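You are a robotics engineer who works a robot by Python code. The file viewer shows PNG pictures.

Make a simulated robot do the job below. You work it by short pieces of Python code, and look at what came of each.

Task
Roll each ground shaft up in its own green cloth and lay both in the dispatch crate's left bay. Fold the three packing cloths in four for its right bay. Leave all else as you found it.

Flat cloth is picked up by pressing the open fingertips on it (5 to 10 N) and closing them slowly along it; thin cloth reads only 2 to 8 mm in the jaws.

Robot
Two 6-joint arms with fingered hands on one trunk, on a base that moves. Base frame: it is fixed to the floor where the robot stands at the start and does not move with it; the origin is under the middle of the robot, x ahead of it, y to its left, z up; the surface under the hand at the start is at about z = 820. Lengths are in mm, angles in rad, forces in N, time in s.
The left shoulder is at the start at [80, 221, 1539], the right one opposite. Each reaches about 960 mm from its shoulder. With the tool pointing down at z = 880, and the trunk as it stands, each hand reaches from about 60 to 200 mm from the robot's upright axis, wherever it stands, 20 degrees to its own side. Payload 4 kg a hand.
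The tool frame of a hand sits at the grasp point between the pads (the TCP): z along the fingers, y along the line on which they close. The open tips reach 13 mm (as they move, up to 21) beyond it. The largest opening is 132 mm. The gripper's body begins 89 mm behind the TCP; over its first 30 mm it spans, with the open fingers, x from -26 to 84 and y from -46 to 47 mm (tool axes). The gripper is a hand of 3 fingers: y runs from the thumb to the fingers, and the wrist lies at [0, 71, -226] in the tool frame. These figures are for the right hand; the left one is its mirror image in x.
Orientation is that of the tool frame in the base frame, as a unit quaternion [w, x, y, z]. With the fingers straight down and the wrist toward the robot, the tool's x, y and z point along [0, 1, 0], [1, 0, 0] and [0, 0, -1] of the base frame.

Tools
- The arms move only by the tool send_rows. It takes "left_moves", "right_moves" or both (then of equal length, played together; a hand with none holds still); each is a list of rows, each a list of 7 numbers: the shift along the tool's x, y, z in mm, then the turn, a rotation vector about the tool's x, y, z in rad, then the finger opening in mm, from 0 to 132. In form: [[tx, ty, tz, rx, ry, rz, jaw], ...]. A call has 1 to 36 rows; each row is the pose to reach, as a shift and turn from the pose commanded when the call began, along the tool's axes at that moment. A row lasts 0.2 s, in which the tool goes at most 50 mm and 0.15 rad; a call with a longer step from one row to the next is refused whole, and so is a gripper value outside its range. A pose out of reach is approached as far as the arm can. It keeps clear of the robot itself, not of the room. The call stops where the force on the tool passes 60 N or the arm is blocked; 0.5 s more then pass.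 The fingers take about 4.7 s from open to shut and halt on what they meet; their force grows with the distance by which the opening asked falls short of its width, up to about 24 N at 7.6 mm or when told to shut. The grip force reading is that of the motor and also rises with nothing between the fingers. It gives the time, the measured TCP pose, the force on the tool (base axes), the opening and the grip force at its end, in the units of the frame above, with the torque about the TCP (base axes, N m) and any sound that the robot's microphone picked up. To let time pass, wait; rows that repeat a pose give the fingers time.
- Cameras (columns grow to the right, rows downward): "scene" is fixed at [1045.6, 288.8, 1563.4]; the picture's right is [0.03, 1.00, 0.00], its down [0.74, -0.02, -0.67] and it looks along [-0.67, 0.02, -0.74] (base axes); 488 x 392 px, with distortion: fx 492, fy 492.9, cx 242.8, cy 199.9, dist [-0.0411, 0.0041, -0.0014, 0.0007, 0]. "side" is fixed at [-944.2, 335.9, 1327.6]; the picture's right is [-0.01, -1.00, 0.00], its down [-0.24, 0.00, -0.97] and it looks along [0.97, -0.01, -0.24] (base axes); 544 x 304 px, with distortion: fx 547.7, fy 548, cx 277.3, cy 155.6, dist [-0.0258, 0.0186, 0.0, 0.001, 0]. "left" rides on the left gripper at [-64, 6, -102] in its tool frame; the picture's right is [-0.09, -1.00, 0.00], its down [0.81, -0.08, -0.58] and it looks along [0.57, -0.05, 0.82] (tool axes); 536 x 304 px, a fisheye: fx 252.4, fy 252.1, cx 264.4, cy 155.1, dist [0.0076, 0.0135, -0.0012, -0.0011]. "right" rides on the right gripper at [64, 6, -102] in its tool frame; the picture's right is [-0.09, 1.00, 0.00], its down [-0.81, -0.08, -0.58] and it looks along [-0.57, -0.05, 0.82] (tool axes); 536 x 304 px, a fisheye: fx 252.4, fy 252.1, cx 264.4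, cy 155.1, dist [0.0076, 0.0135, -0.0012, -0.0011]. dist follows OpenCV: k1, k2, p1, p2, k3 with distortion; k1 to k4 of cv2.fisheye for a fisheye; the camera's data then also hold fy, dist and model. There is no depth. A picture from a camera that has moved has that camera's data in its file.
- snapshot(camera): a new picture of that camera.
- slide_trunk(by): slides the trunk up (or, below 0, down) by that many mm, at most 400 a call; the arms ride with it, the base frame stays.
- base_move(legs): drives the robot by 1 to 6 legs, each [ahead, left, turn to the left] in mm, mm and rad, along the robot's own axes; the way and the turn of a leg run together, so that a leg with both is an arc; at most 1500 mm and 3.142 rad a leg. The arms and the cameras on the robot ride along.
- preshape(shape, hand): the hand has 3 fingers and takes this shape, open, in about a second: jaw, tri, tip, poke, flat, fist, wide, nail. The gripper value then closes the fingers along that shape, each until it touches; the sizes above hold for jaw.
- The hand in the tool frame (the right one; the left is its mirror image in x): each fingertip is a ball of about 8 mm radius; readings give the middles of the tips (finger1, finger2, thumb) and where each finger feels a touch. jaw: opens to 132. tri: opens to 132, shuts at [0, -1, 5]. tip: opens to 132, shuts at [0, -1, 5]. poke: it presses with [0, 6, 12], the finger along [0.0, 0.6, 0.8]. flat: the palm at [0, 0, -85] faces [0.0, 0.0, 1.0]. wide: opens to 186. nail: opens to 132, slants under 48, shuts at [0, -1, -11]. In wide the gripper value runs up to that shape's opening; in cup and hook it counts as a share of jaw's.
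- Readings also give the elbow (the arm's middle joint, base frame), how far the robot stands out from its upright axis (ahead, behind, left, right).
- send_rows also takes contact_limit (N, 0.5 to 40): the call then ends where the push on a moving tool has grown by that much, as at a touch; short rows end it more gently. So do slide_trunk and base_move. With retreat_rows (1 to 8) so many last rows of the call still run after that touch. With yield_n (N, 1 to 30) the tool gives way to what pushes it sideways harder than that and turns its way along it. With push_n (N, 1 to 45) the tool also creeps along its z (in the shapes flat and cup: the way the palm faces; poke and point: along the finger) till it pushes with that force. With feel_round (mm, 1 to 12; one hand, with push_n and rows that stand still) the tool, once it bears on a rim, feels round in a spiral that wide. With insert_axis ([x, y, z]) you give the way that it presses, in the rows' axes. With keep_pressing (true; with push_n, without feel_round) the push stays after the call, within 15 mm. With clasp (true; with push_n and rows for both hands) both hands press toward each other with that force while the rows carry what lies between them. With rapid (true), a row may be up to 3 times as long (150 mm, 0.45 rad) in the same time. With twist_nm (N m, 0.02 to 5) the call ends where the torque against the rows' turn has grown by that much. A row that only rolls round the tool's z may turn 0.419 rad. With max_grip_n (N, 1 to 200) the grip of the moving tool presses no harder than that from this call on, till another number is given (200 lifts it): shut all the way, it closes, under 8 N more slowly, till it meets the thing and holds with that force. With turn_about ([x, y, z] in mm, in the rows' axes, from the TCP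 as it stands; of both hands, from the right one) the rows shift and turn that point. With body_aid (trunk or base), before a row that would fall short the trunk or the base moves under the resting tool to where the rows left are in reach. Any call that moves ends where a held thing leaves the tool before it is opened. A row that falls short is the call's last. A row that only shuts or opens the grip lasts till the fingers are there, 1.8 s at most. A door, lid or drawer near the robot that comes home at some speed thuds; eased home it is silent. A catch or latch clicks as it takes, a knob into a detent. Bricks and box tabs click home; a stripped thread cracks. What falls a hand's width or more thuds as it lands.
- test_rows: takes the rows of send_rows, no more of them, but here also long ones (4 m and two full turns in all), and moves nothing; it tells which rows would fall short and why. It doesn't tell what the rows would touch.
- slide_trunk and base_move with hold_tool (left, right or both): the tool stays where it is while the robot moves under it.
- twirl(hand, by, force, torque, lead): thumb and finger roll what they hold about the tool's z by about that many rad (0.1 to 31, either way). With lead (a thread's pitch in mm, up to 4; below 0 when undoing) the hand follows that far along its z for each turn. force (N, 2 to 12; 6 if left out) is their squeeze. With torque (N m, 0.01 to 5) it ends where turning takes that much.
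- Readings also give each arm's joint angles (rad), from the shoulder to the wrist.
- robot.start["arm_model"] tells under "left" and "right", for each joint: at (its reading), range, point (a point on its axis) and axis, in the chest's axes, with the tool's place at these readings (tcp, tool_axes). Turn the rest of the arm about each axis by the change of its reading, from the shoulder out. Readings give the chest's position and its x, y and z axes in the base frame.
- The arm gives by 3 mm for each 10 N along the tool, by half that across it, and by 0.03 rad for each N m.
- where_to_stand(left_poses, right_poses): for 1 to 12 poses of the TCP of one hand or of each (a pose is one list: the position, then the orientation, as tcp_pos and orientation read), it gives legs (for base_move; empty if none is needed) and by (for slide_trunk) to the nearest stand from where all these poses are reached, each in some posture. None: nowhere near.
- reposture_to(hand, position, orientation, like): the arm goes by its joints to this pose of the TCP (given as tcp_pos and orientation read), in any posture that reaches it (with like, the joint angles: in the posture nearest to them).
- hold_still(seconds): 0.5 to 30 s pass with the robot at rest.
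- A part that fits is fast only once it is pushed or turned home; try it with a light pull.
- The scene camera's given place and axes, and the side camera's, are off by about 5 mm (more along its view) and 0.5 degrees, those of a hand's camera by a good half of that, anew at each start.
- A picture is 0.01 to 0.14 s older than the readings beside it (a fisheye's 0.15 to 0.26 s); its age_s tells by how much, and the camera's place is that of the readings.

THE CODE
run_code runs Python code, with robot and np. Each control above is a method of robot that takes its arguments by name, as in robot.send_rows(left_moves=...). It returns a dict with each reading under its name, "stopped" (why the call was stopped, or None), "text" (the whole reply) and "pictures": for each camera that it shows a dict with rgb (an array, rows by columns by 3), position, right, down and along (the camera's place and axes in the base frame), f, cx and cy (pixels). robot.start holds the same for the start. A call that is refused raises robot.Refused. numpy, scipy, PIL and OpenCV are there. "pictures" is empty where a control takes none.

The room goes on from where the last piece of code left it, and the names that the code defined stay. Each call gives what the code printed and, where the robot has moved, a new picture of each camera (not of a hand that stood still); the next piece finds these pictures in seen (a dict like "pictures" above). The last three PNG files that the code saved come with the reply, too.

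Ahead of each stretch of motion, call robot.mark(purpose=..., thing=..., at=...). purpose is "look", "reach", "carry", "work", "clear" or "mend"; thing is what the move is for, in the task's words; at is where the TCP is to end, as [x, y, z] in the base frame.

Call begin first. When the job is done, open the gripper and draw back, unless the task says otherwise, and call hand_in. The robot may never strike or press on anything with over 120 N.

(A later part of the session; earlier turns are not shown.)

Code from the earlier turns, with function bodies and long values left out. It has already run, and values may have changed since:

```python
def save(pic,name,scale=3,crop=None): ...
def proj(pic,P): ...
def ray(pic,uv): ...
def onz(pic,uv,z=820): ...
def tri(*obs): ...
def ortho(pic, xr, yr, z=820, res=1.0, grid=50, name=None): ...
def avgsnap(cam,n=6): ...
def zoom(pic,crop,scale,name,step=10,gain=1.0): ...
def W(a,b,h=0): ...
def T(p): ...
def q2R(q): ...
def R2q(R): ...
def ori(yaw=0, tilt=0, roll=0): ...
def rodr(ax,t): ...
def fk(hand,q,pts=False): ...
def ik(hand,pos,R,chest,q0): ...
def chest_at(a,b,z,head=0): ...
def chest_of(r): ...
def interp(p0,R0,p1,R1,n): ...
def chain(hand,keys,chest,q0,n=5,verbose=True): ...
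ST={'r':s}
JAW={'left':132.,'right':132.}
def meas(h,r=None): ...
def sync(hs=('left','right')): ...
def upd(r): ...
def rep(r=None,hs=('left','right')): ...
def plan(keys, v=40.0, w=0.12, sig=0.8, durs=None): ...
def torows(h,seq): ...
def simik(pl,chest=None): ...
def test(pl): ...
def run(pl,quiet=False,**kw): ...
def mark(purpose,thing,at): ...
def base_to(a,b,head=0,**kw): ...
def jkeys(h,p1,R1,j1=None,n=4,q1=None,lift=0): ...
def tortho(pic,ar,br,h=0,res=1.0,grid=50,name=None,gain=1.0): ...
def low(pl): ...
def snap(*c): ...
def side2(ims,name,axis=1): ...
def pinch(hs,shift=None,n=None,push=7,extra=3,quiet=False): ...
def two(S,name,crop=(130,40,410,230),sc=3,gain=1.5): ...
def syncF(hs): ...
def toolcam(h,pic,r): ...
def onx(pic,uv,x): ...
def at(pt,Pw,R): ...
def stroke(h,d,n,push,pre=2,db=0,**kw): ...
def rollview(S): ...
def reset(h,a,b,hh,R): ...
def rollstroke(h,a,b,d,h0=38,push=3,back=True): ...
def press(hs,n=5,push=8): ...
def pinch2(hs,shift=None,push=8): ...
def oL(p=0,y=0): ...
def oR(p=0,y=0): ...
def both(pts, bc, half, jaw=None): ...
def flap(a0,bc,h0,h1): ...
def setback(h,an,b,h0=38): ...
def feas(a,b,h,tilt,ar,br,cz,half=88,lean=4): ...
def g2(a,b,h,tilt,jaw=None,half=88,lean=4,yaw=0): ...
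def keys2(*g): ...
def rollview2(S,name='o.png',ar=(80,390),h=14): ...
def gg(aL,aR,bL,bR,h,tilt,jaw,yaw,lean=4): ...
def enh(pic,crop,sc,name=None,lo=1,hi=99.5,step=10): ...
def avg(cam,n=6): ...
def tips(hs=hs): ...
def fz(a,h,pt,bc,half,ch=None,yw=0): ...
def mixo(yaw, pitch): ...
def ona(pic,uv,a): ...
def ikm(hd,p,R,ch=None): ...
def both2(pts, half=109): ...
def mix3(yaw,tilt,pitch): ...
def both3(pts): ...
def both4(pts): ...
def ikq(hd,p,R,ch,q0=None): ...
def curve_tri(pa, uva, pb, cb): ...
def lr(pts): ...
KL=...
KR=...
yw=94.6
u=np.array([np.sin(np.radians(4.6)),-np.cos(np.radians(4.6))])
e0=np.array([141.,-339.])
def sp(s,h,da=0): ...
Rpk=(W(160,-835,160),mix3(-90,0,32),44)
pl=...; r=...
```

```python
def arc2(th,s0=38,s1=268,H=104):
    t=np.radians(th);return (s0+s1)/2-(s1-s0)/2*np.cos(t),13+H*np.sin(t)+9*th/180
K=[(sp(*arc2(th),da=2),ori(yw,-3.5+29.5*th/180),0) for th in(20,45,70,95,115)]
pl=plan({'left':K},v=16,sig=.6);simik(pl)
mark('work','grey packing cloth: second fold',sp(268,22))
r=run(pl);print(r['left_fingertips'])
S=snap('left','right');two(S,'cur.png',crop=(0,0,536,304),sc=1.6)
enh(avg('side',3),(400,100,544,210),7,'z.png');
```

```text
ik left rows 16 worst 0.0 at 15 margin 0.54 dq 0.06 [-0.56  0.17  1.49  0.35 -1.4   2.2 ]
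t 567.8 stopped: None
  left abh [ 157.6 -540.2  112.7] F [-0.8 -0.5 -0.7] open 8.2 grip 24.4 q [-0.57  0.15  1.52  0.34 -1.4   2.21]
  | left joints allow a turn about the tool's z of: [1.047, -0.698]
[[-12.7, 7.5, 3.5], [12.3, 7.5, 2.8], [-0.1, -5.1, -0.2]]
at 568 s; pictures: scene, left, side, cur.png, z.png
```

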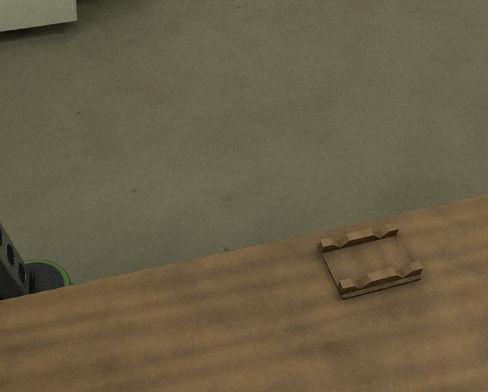

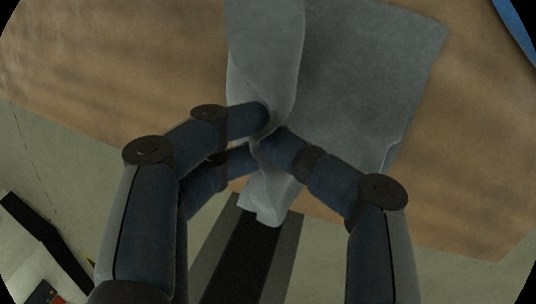

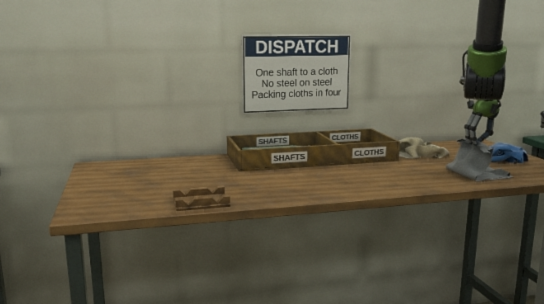

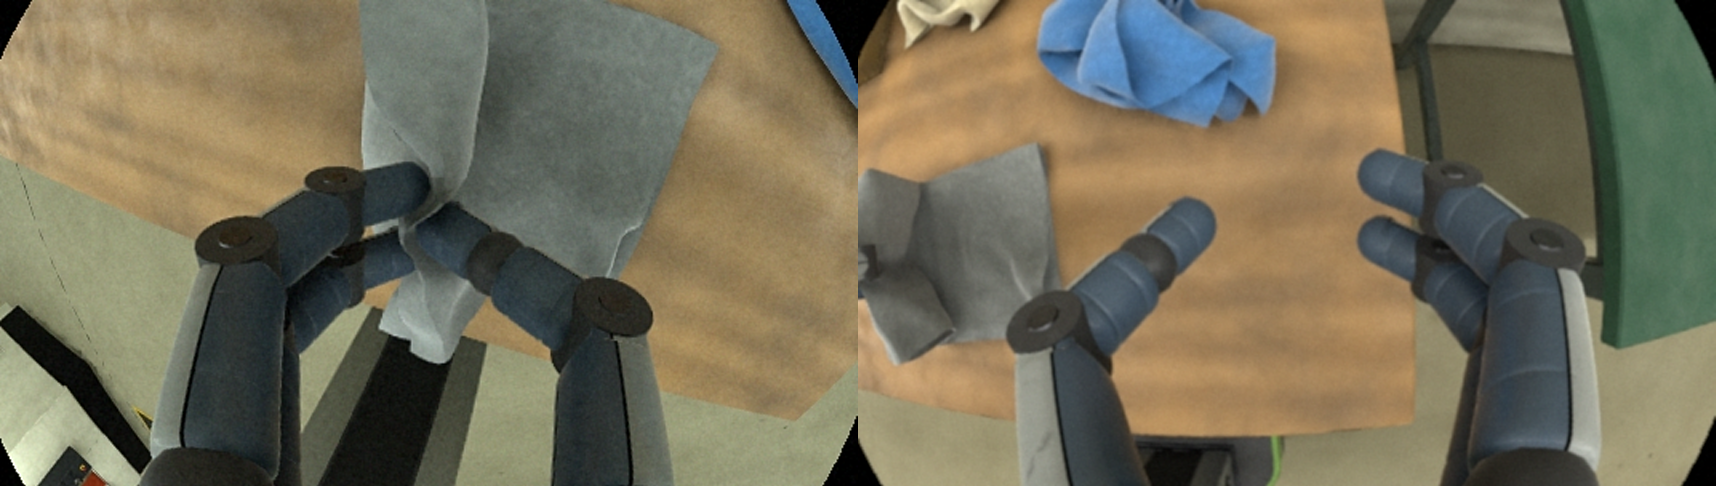

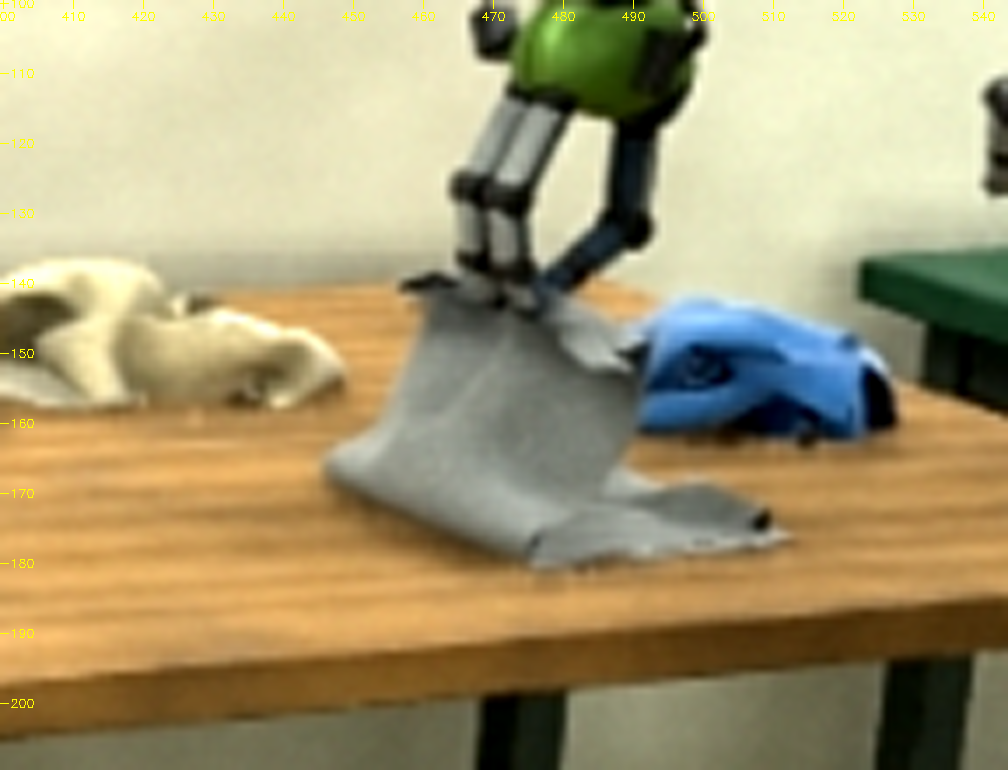

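```python
print([ikm('left',sp(268,26,2),mix3(yw,tl,pt)) for tl,pt in((35,0),(38,5),(42,8),(45,10))])
K=[(sp(*arc2(th),da=2),mix3(yw,tl,pt),0) for th,tl,pt in((135,26,2),(155,35,4),(174,38,5))]
pl=plan({'left':K},v=13,sig=.6);simik(pl);r=test(pl)
if 'short' not in r['text']:
    r=run(pl);print(r['left_fingertips'])
    S=snap('left','right');two(S,'cur.png',crop=(0,0,536,304),sc=1.6)
    enh(avg('side',3),(400,100,544,210),7,'z.png');tortho(S['right'],(30,290),(-700,-420),12,.4,25,gain=1.5,name='o.png')
```

```text
[0.4, 0.41, -2.25, -7.36]
 ik left rows 11 worst 0.0 at 4 margin 0.51 dq 0.13 [-0.82  0.6   0.54 -0.05 -1.05  2.49]
every row is in reach
left fingertips at the last pose, as now bent (base frame): [[851.0, -410.0, 856.0], [828.0, -418.0, 853.0], [844.0, -426.0, 849.0]]
t 570.4 stopped: None
  left abh [ 163.7 -605.6   32.3] F [ 0.4 -2.3  0.6] open 8.0 grip 24.0 q [-0.83  0.57  0.6  -0.05 -1.08  2.5 ]
  | left joints allow a turn about the tool's z of: [0.175, -0.349]
[[-12.7, 7.5, 3.5], [12.3, 7.5, 2.8], [-0.1, -5.1, -0.2]]
at 570 s; pictures: scene, left, side, cur.png, z.png, o.png
```

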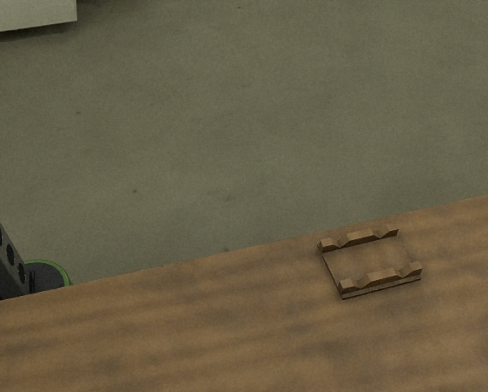

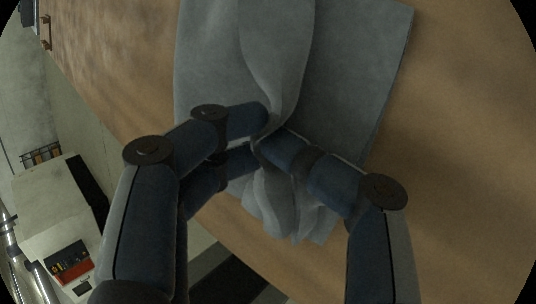

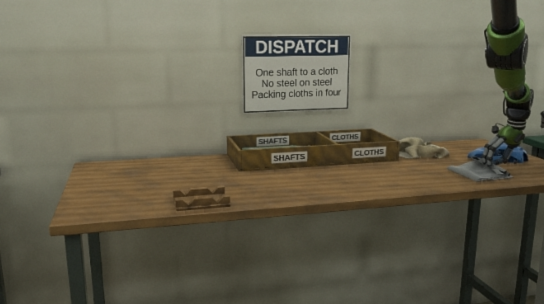

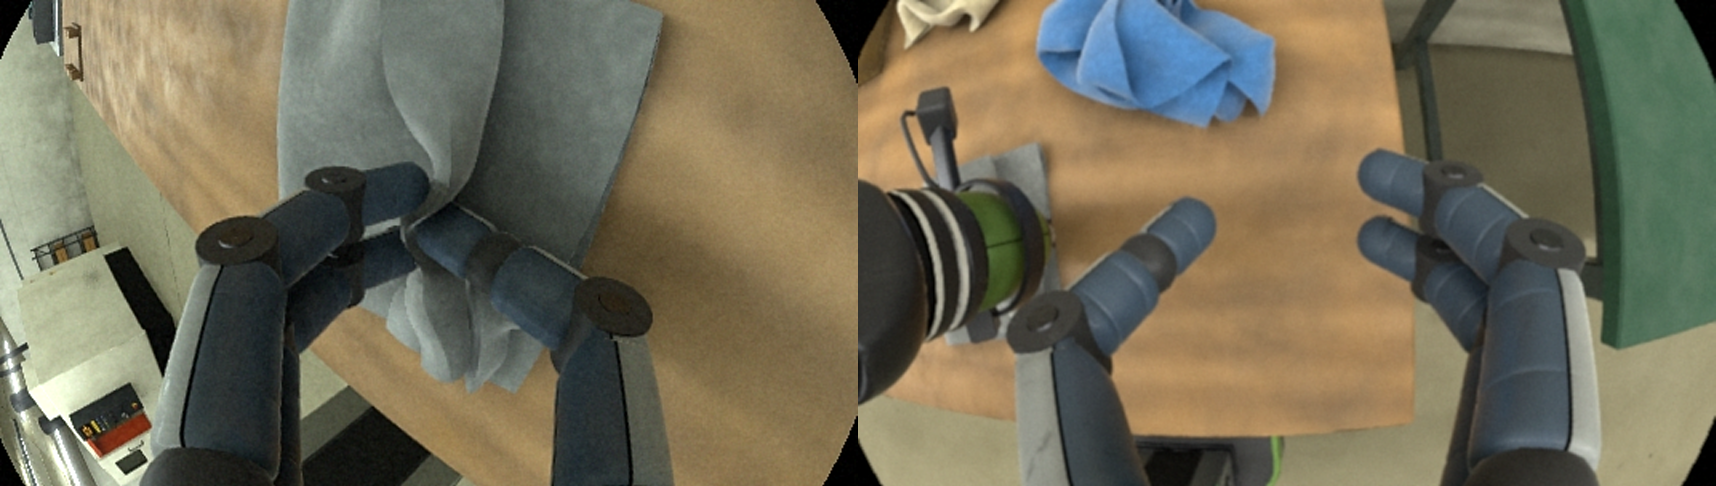

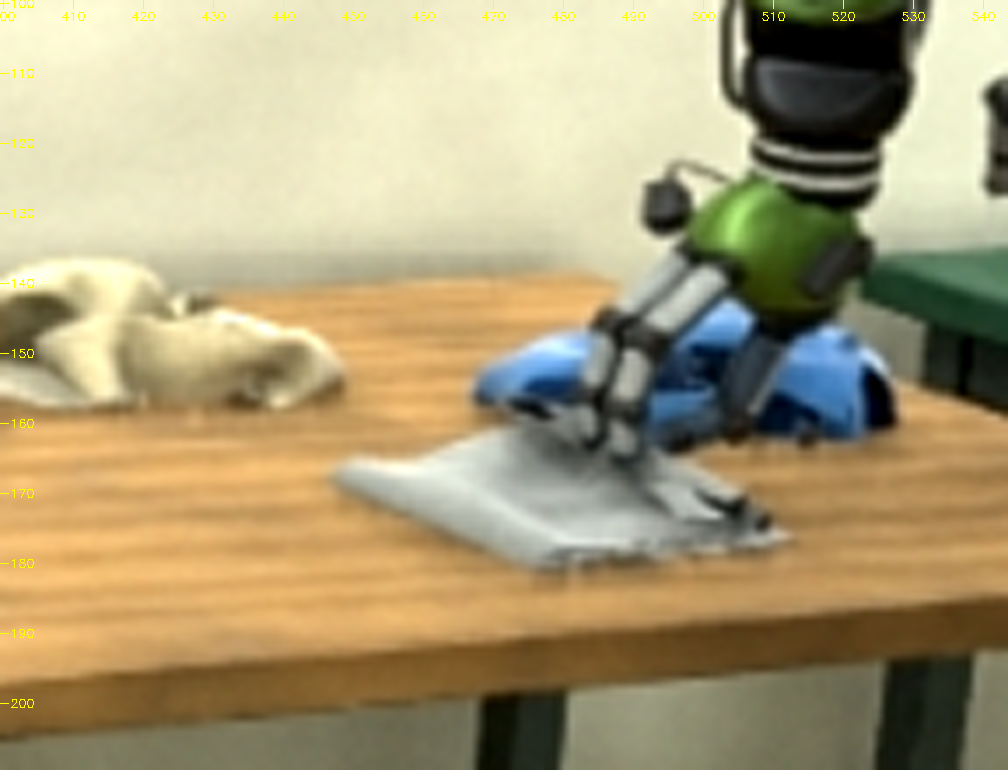

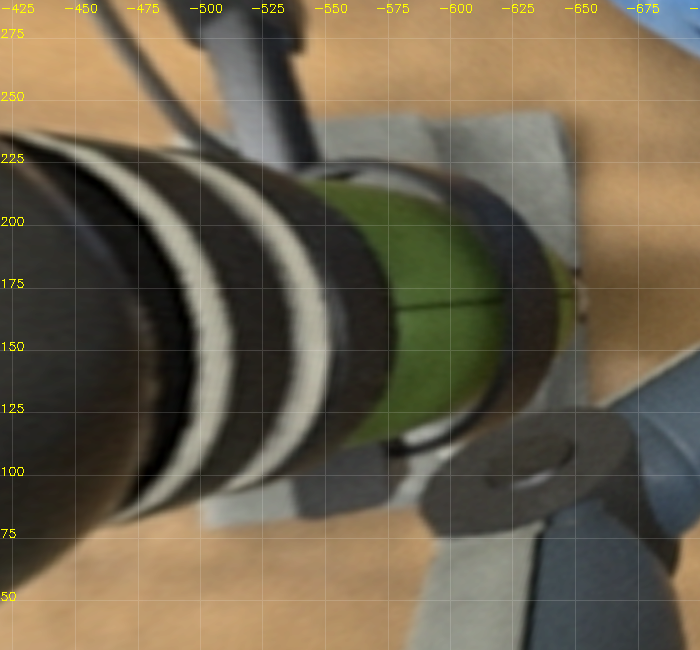

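```python
JAW['left']=8
K=[(sp(279,31,2),mix3(yw,29,4),22),(sp(302,28,2),mix3(yw,10,1),24),(sp(328,26,2),mix3(yw,0,0),24),(sp(336,44,2),mix3(yw,0,2),28),(sp(270,95,0),mix3(yw,0,10),44)]
pl=plan({'left':K},v=[6,8,9,10,22],w=.11,sig=.55);simik(pl);r=test(pl)
if 'short' not in r['text']:
    mark('work','grey packing cloth: smooth the folded end',sp(328,26,2))
    r=run(pl)
    S={k:avg(k,3) for k in('left','right')};two(S,'cur.png',crop=(0,0,536,304),sc=1.6)
    enh(avg('side',3),(400,100,544,210),7,'z.png')
    side2([tortho(S['left'],(30,290),(-700,-420),10,.4,25,gain=1.8),tortho(S['right'],(30,290),(-700,-420),10,.4,25,gain=1.5)],'o.png')
```

```text
ik left rows 16 worst 0.0 at 1 margin 0.53 dq 0.13 [-0.63  0.08  1.5   0.5  -1.03  2.08]
every row is in reach
left fingertips at the last pose, as now bent (base frame): [[850.0, -413.0, 914.0], [828.0, -421.0, 909.0], [842.0, -430.0, 915.0]]
t 574.2 stopped: None
  left abh [ 161.8 -608.5   94.2] F [-0.7 -1.7 -0.3] open 43.2 grip 0.0 q [-0.64  0.08  1.52  0.49 -1.03  2.09]
  | left joints allow a turn about the tool's z of: [1.92, -0.524]
at 574 s; pictures: scene, left, side, cur.png, z.png, o.png
```

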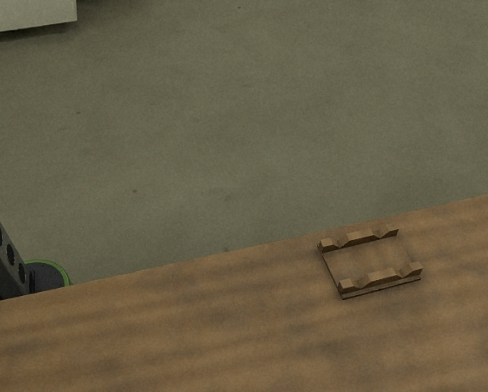

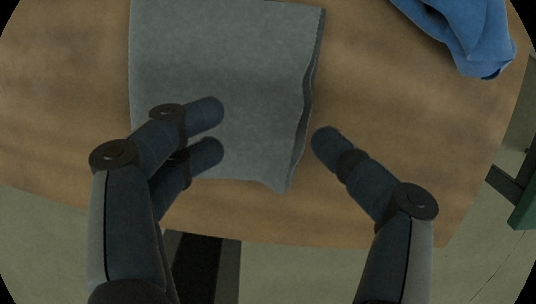

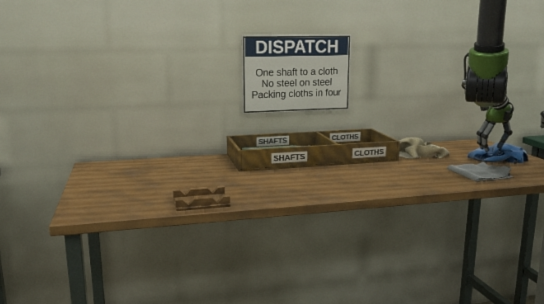

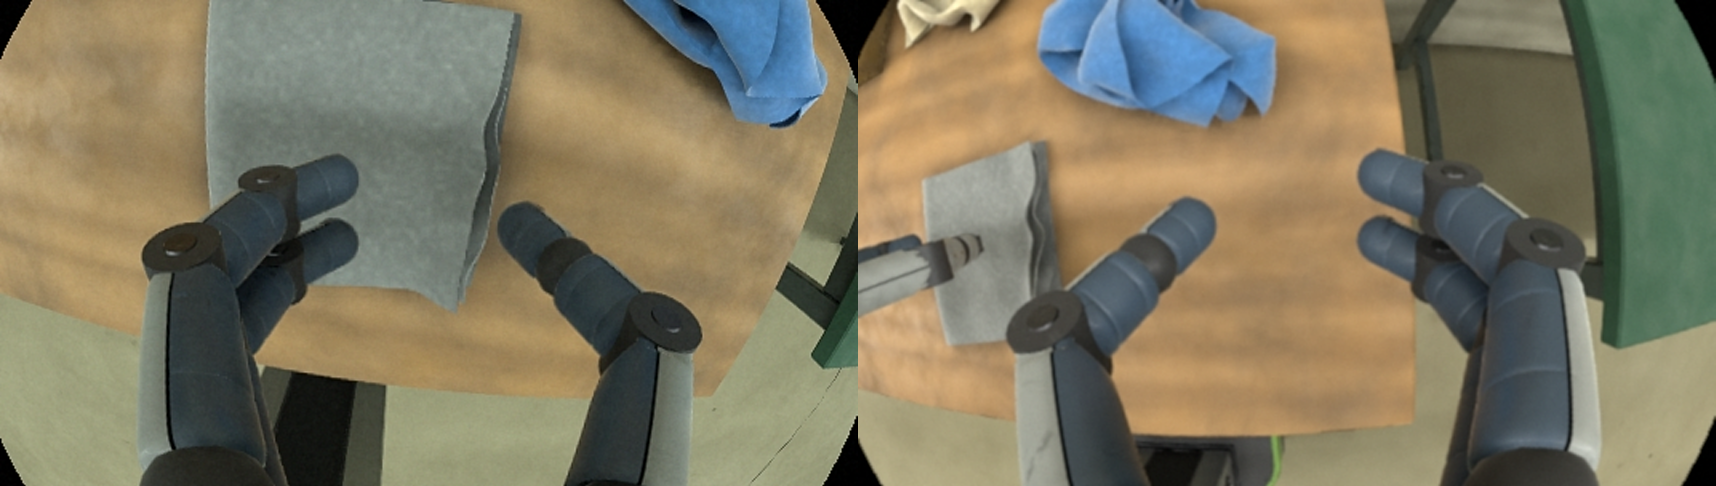

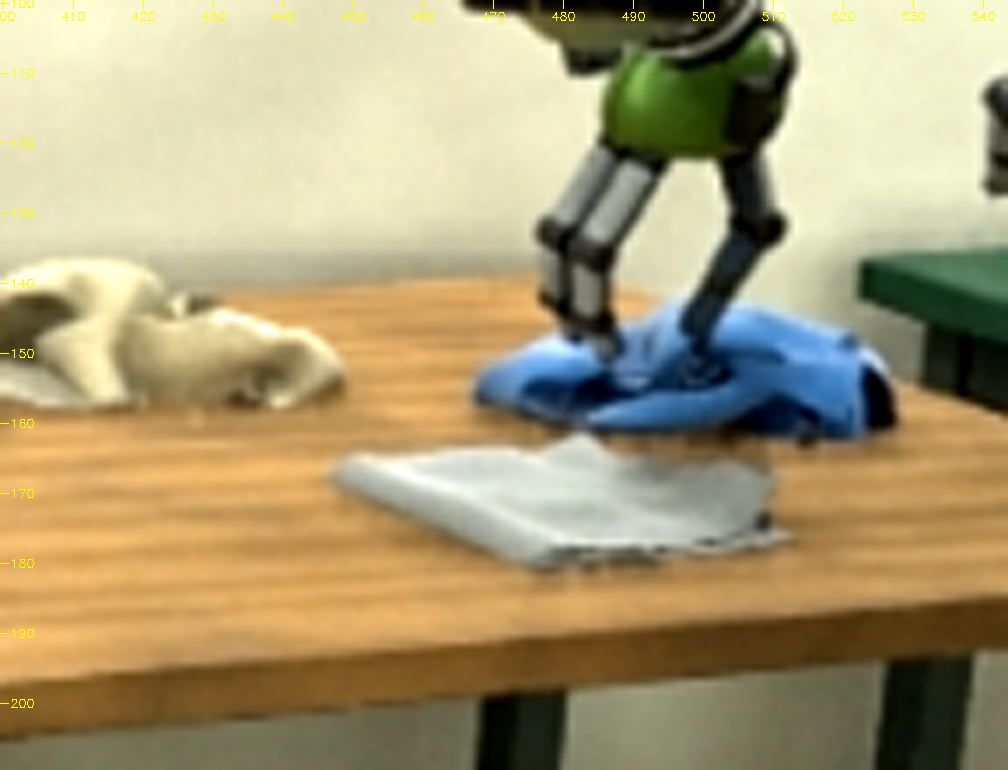

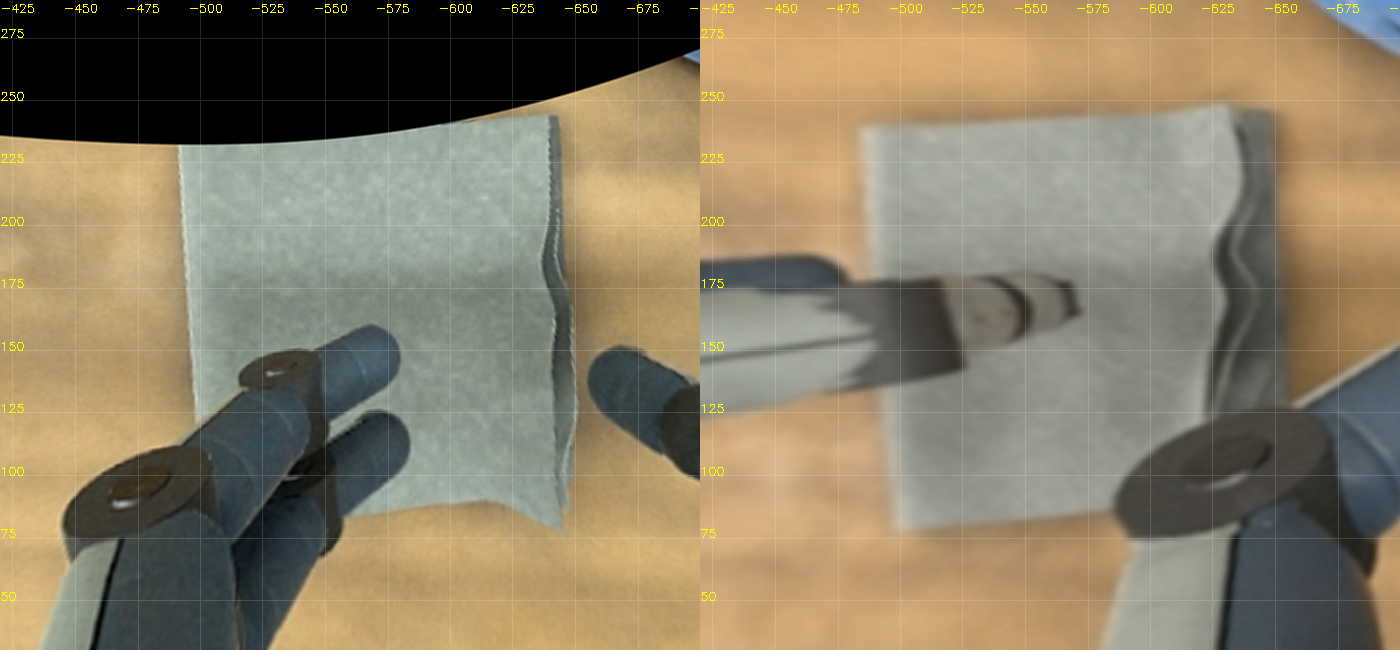

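```python
pl=plan({'left':[(W(159,-545,70),ori(yw,-4),38),(W(160,-513,42),ori(93.5,-9),34),(W(160,-511.5,22),ori(93.5,-10),34)]},v=[18,14,8],sig=.6)
simik(pl);mark('reach','grey packing cloth, folded in four',W(160,-511,18))
run(pl,quiet=True)
r=press(['left'],n=5,push=7);rep(r,['left']);tips(['left'])
S=snap('left');enh(S['left'],(120,0,420,240),3,'z.png')
syncF(['left'])
r=pinch2(['left'],{'left':-8},push=6)
S=snap('left','right');two(S,'cur.png',crop=(0,0,536,304),sc=1.6)
```

```text
ik left rows 12 worst 0.0 at 11 margin 0.81 dq 0.07 [-0.28  0.06  1.28  0.91 -1.16  1.61]
t 578.6 stopped: None
  left abh [ 159.2 -511.8   17.9] F [-2.6  1.2  7.5] open 35.5 grip 0.1 q [-0.29  0.05  1.28  0.9  -1.15  1.61]
  | left_mean force: [-1.9, 0.69, 4.86] | left_touch: [[-11.0, 23.7, 14.0], [11.8, 24.3, 14.5], -] | right_mean force: [-2.81, 0.92, -2.77] | left joints allow a turn about the tool's z of: [5.061, -0.873]
   left [array([ 169.9, -487.7,    8.9]), array([ 145.5, -488.7,    9. ]), array([ 160.7, -538.2,   18.5])]
t 583.2 stopped: None
  left abh [ 159.8 -520.5   12.9] F [-2.4  1.7  6.4] open 10.8 grip 24.5 q [-0.31  0.06  1.25  0.92 -1.12  1.6 ]
  | left_mean force: [-1.86, 1.28, 5.33] | left_touch: [[-11.0, 6.7, 12.5], [13.2, 5.4, 12.9], -] | right_mean force: [-2.75, 0.99, -2.7] | left joints allow a turn about the tool's z of: [5.061, -0.873]
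  tips [[-10.9, 9.1, 3.6], [11.5, 8.2, 3.2], [0.2, -8.0, 0.6]]
at 583 s; pictures: scene, left, side, z.png, cur.png
```

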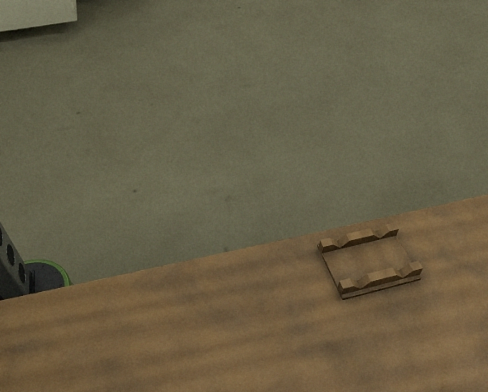

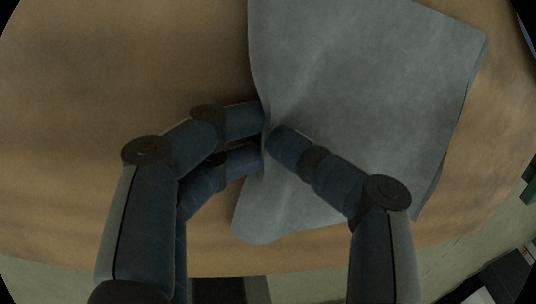

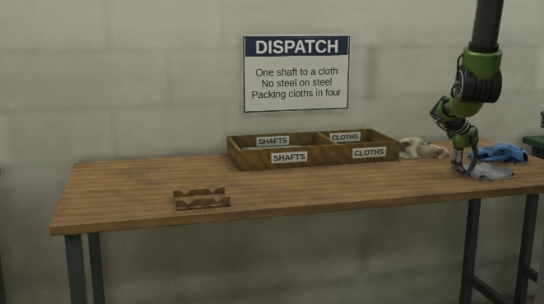

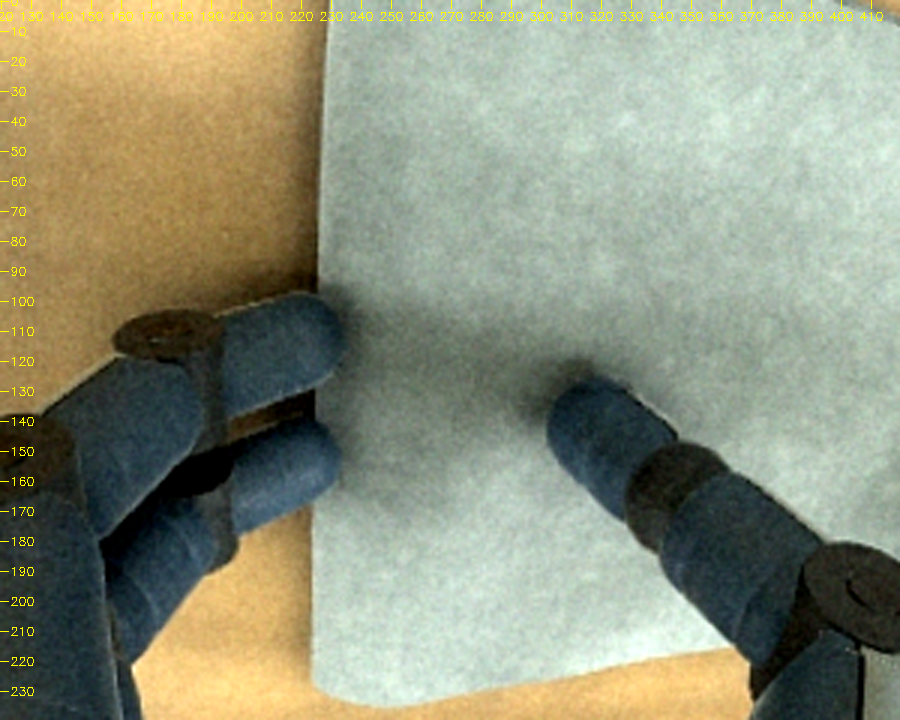

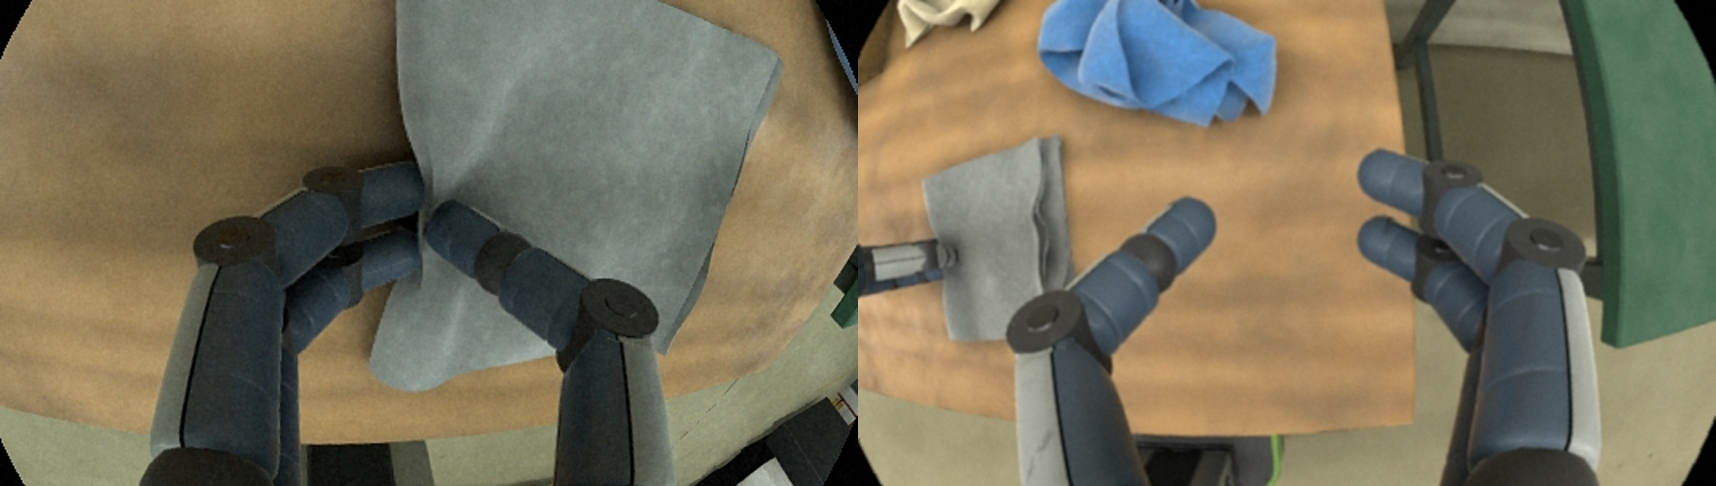

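```python
mark('carry','grey packing cloth, folded in four',W(508,-212,28))
pl=plan({'left':[(W(160,-524,40),ori(93.5,-12),0),(W(162,-545,85),mix3(93,-8,3),0)]},v=[6,11],sig=.6)
r=run(pl);print(r['left_fingertips'])
S=snap('left','right');two(S,'cur.png',crop=(0,0,536,304),sc=1.6)
enh(avg('side',3),(400,100,544,210),7,'z.png');
```

```text
t 586.3 stopped: None
  left abh [ 160.9 -545.3   85.3] F [-0.8 -0.2 -1.3] open 8.2 grip 24.2 q [-0.4   0.02  1.53  0.78 -1.19  1.83]
  | left joints allow a turn about the tool's z of: [1.571, -0.873]
[[-12.0, 7.9, 3.8], [11.5, 8.2, 3.2], [0.1, -6.9, 0.8]]
at 586 s; pictures: scene, left, side, cur.png, z.png
```

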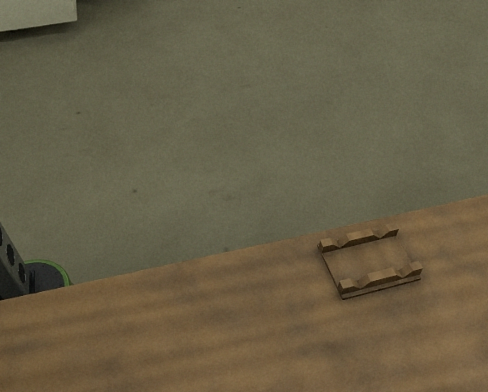

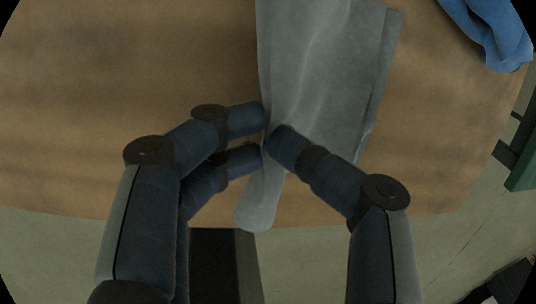

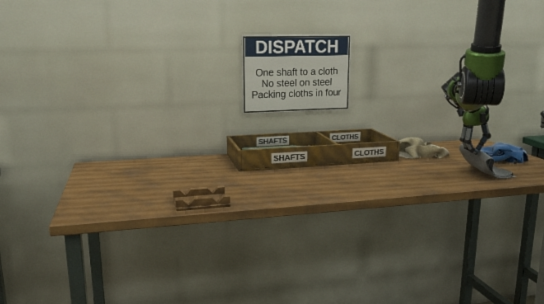

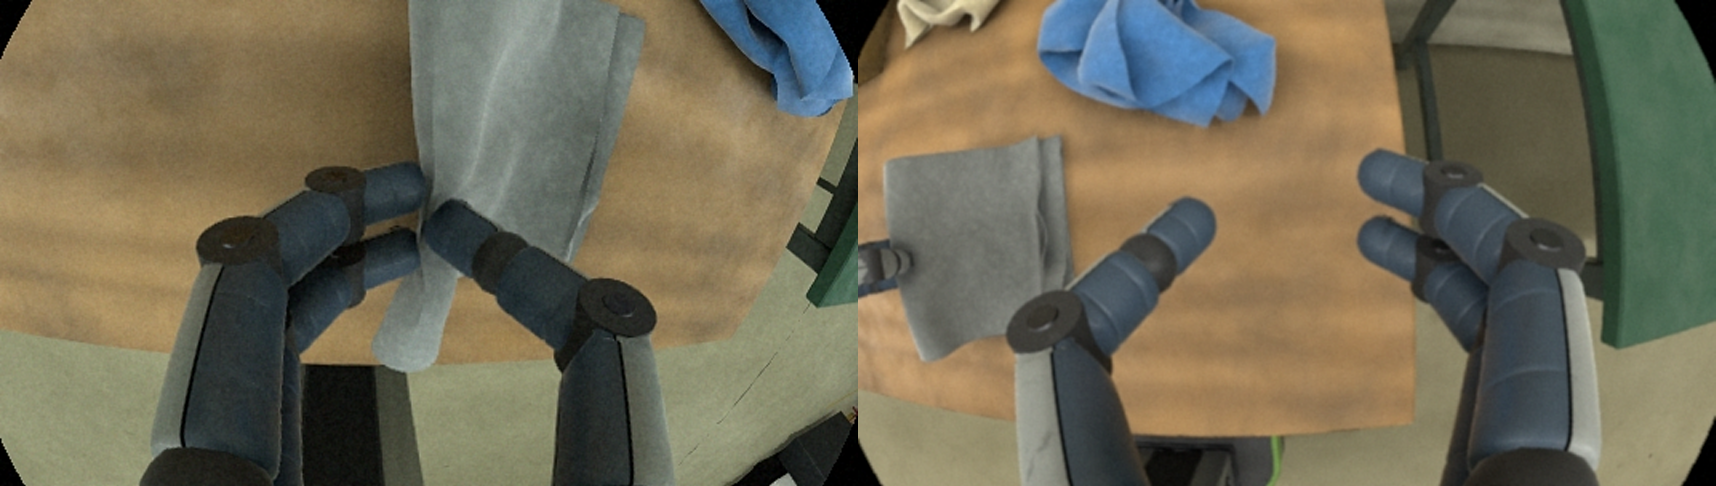

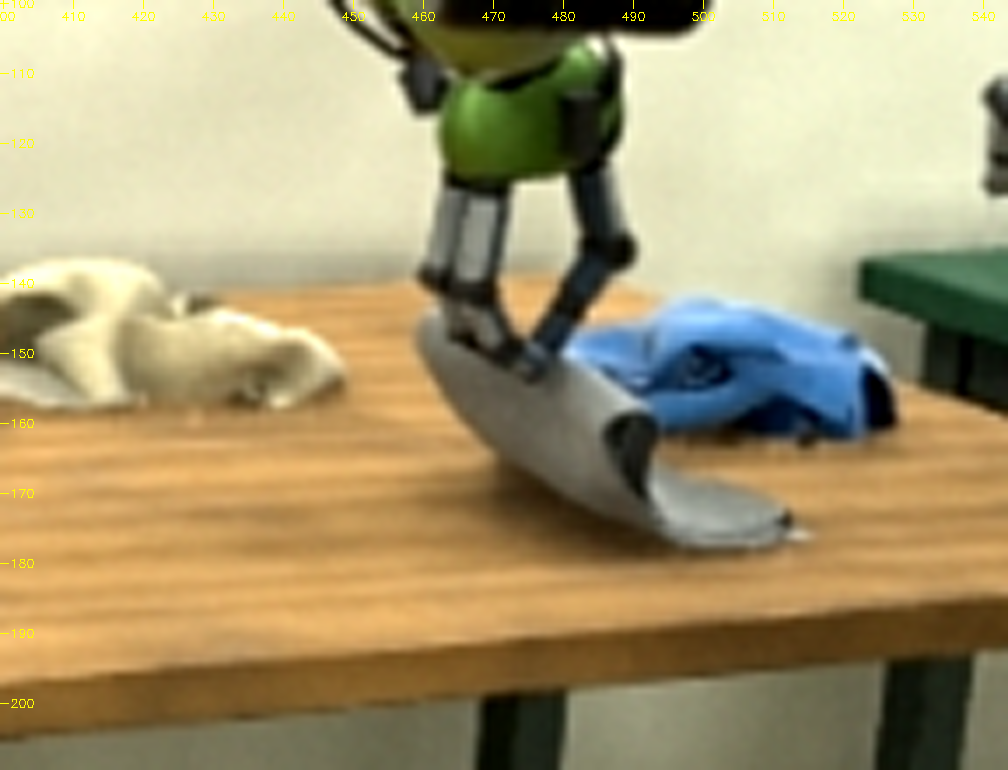

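```python
ch3=chest_at(-60,-420,1539)
q0=np.array(ST['r']['left_joint angles'])
print([ikq('left',W(508,b,h),mix3(90,tl,pt),ch3,q0) for b,h,tl,pt in((-340,250,0,12),(-340,160,0,8),(-280,120,-4,6),(-212,28,-10,5),(-212,28,0,5),(-212,28,-10,0))])
pl=plan({'left':[(W(166,-560,165),mix3(93,-3,8),0),(W(210,-520,225),mix3(92,0,12),0),(W(272,-436,252),mix3(90,0,13),0)]},v=[16,20,22],sig=.9)
simik(pl);r=test(pl)
if 'short' not in r['text']:
    r=run(pl);print(r['left_fingertips'])
    S=snap('left','right');two(S,'cur.png',crop=(0,0,536,304),sc=1.6)
    enh(avg('side',3),(380,70,544,190),6,'z.png')
```

```text
[0.36, 0.51, 0.48, 0.55, 0.62, 0.54]
 ik left rows 17 worst 0.0 at 6 margin 0.37 dq 0.05 [-0.16  0.21  1.79  0.66 -1.64  1.82]
every row is in reach
left fingertips at the last pose, as now bent (base frame): [[918.0, -222.0, 1071.0], [895.0, -228.0, 1066.0], [909.0, -240.0, 1071.0]]
t 590.5 stopped: None
  left abh [ 271.2 -436.9  252.2] F [-0.7 -1.4 -0.5] open 8.2 grip 23.4 q [-0.17  0.2   1.82  0.65 -1.65  1.83]
  | left joints allow a turn about the tool's z of: [0.524, -1.047]
[[-12.0, 7.9, 3.8], [11.5, 8.2, 3.2], [0.1, -6.9, 0.8]]
at 591 s; pictures: scene, left, side, cur.png, z.png
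```

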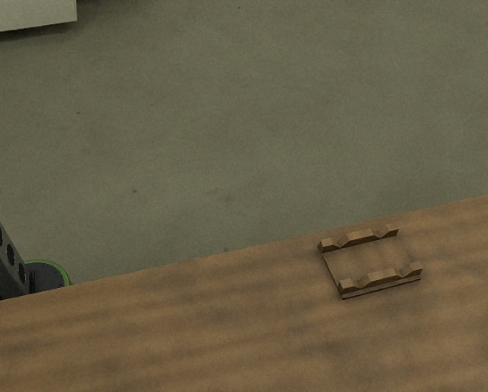

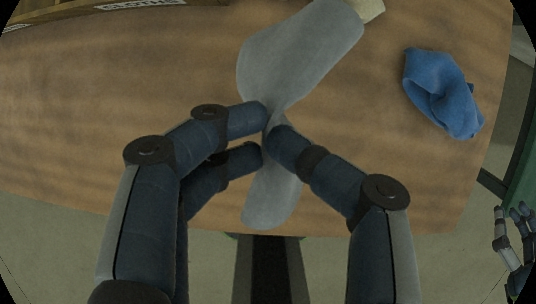

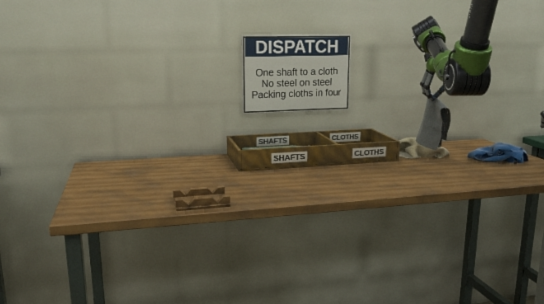

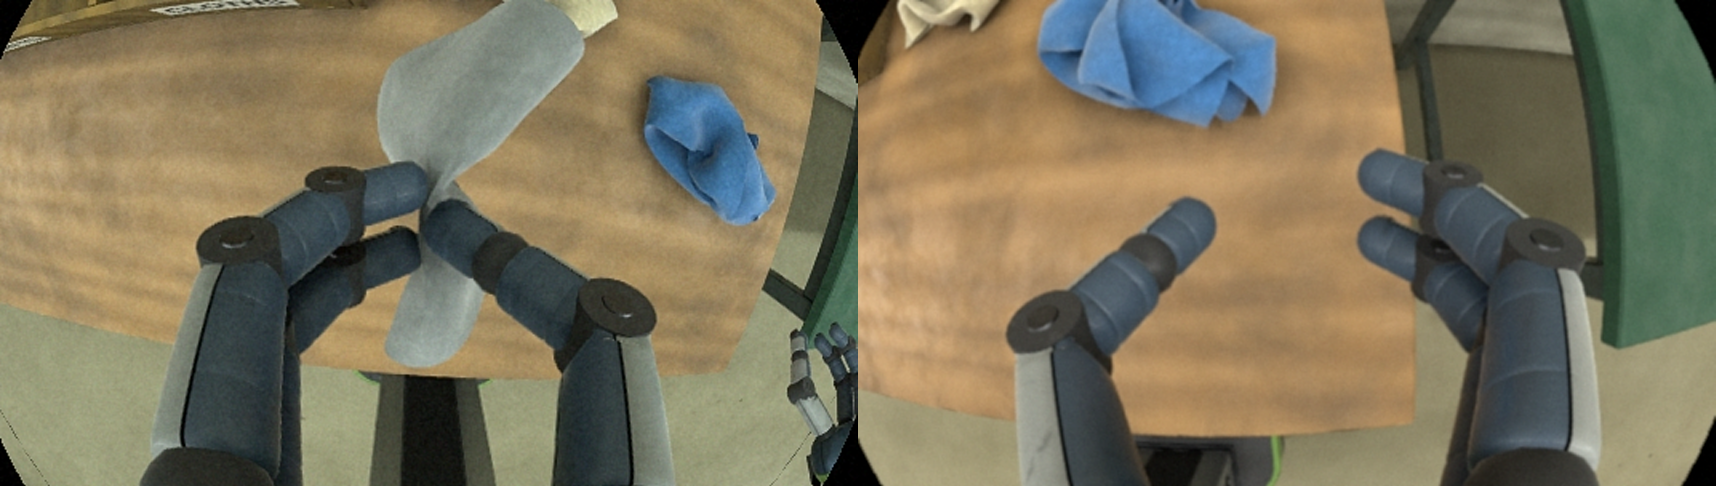

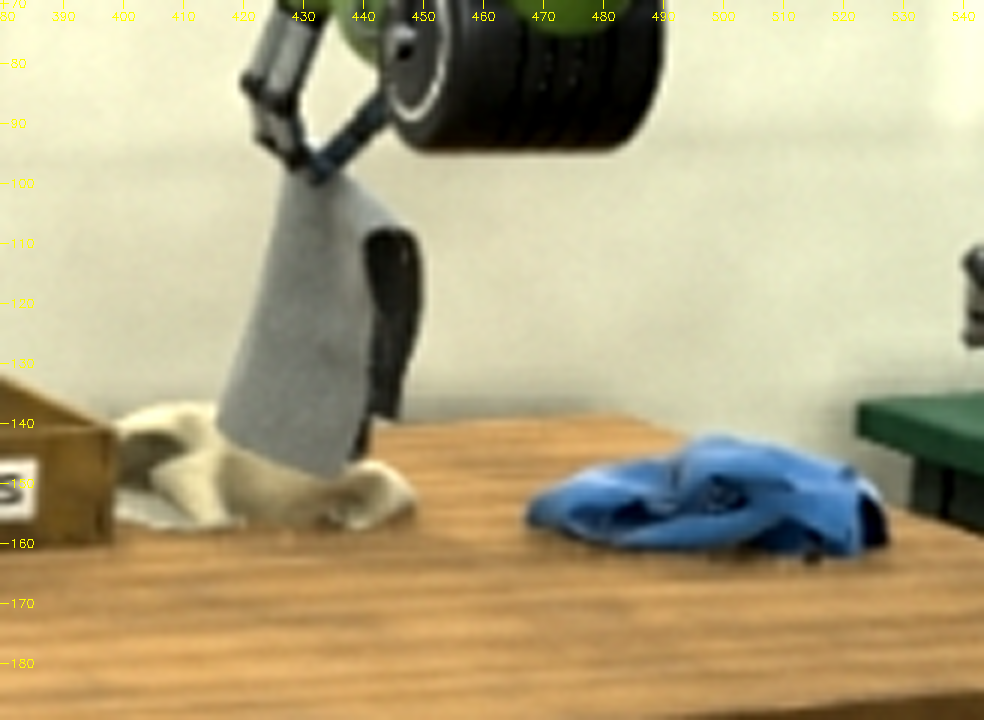

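```python
r=run(plan({'left':[(W(272,-425,278),mix3(90,0,14),0)]},v=12,sig=.6),quiet=True)
r=base_to(-62,-420)
S={k:avg(k,3) for k in('left','right')};SB=S;two(S,'cur.png',crop=(0,0,536,304),sc=1.6)
enh(avg('side',3),(330,60,544,190),5,'z.png');print(r['left_fingertips'])
```

```text
t 595.7 stopped: None
  left abh [ 499.7 -336.   278.4] F [-1.4 -1.  -0.4] open 8.2 grip 24.3 q [-0.14  0.22  1.88  0.66 -1.71  1.84]
  right abh [ 386.8 -745.2  159.5] F [-2.2  1.5 -2.8] open 43.2 grip 0.0 q [ 0.59 -0.21  1.91  0.87 -1.68  0.88]
  base ab [ -66.  -423.3] head -0.5 chest z 1538.7
[[-12.0, 7.9, 3.8], [11.5, 8.2, 3.2], [0.1, -6.9, 0.8]]
at 598 s; pictures: scene, right, left, side, cur.png, z.png
```

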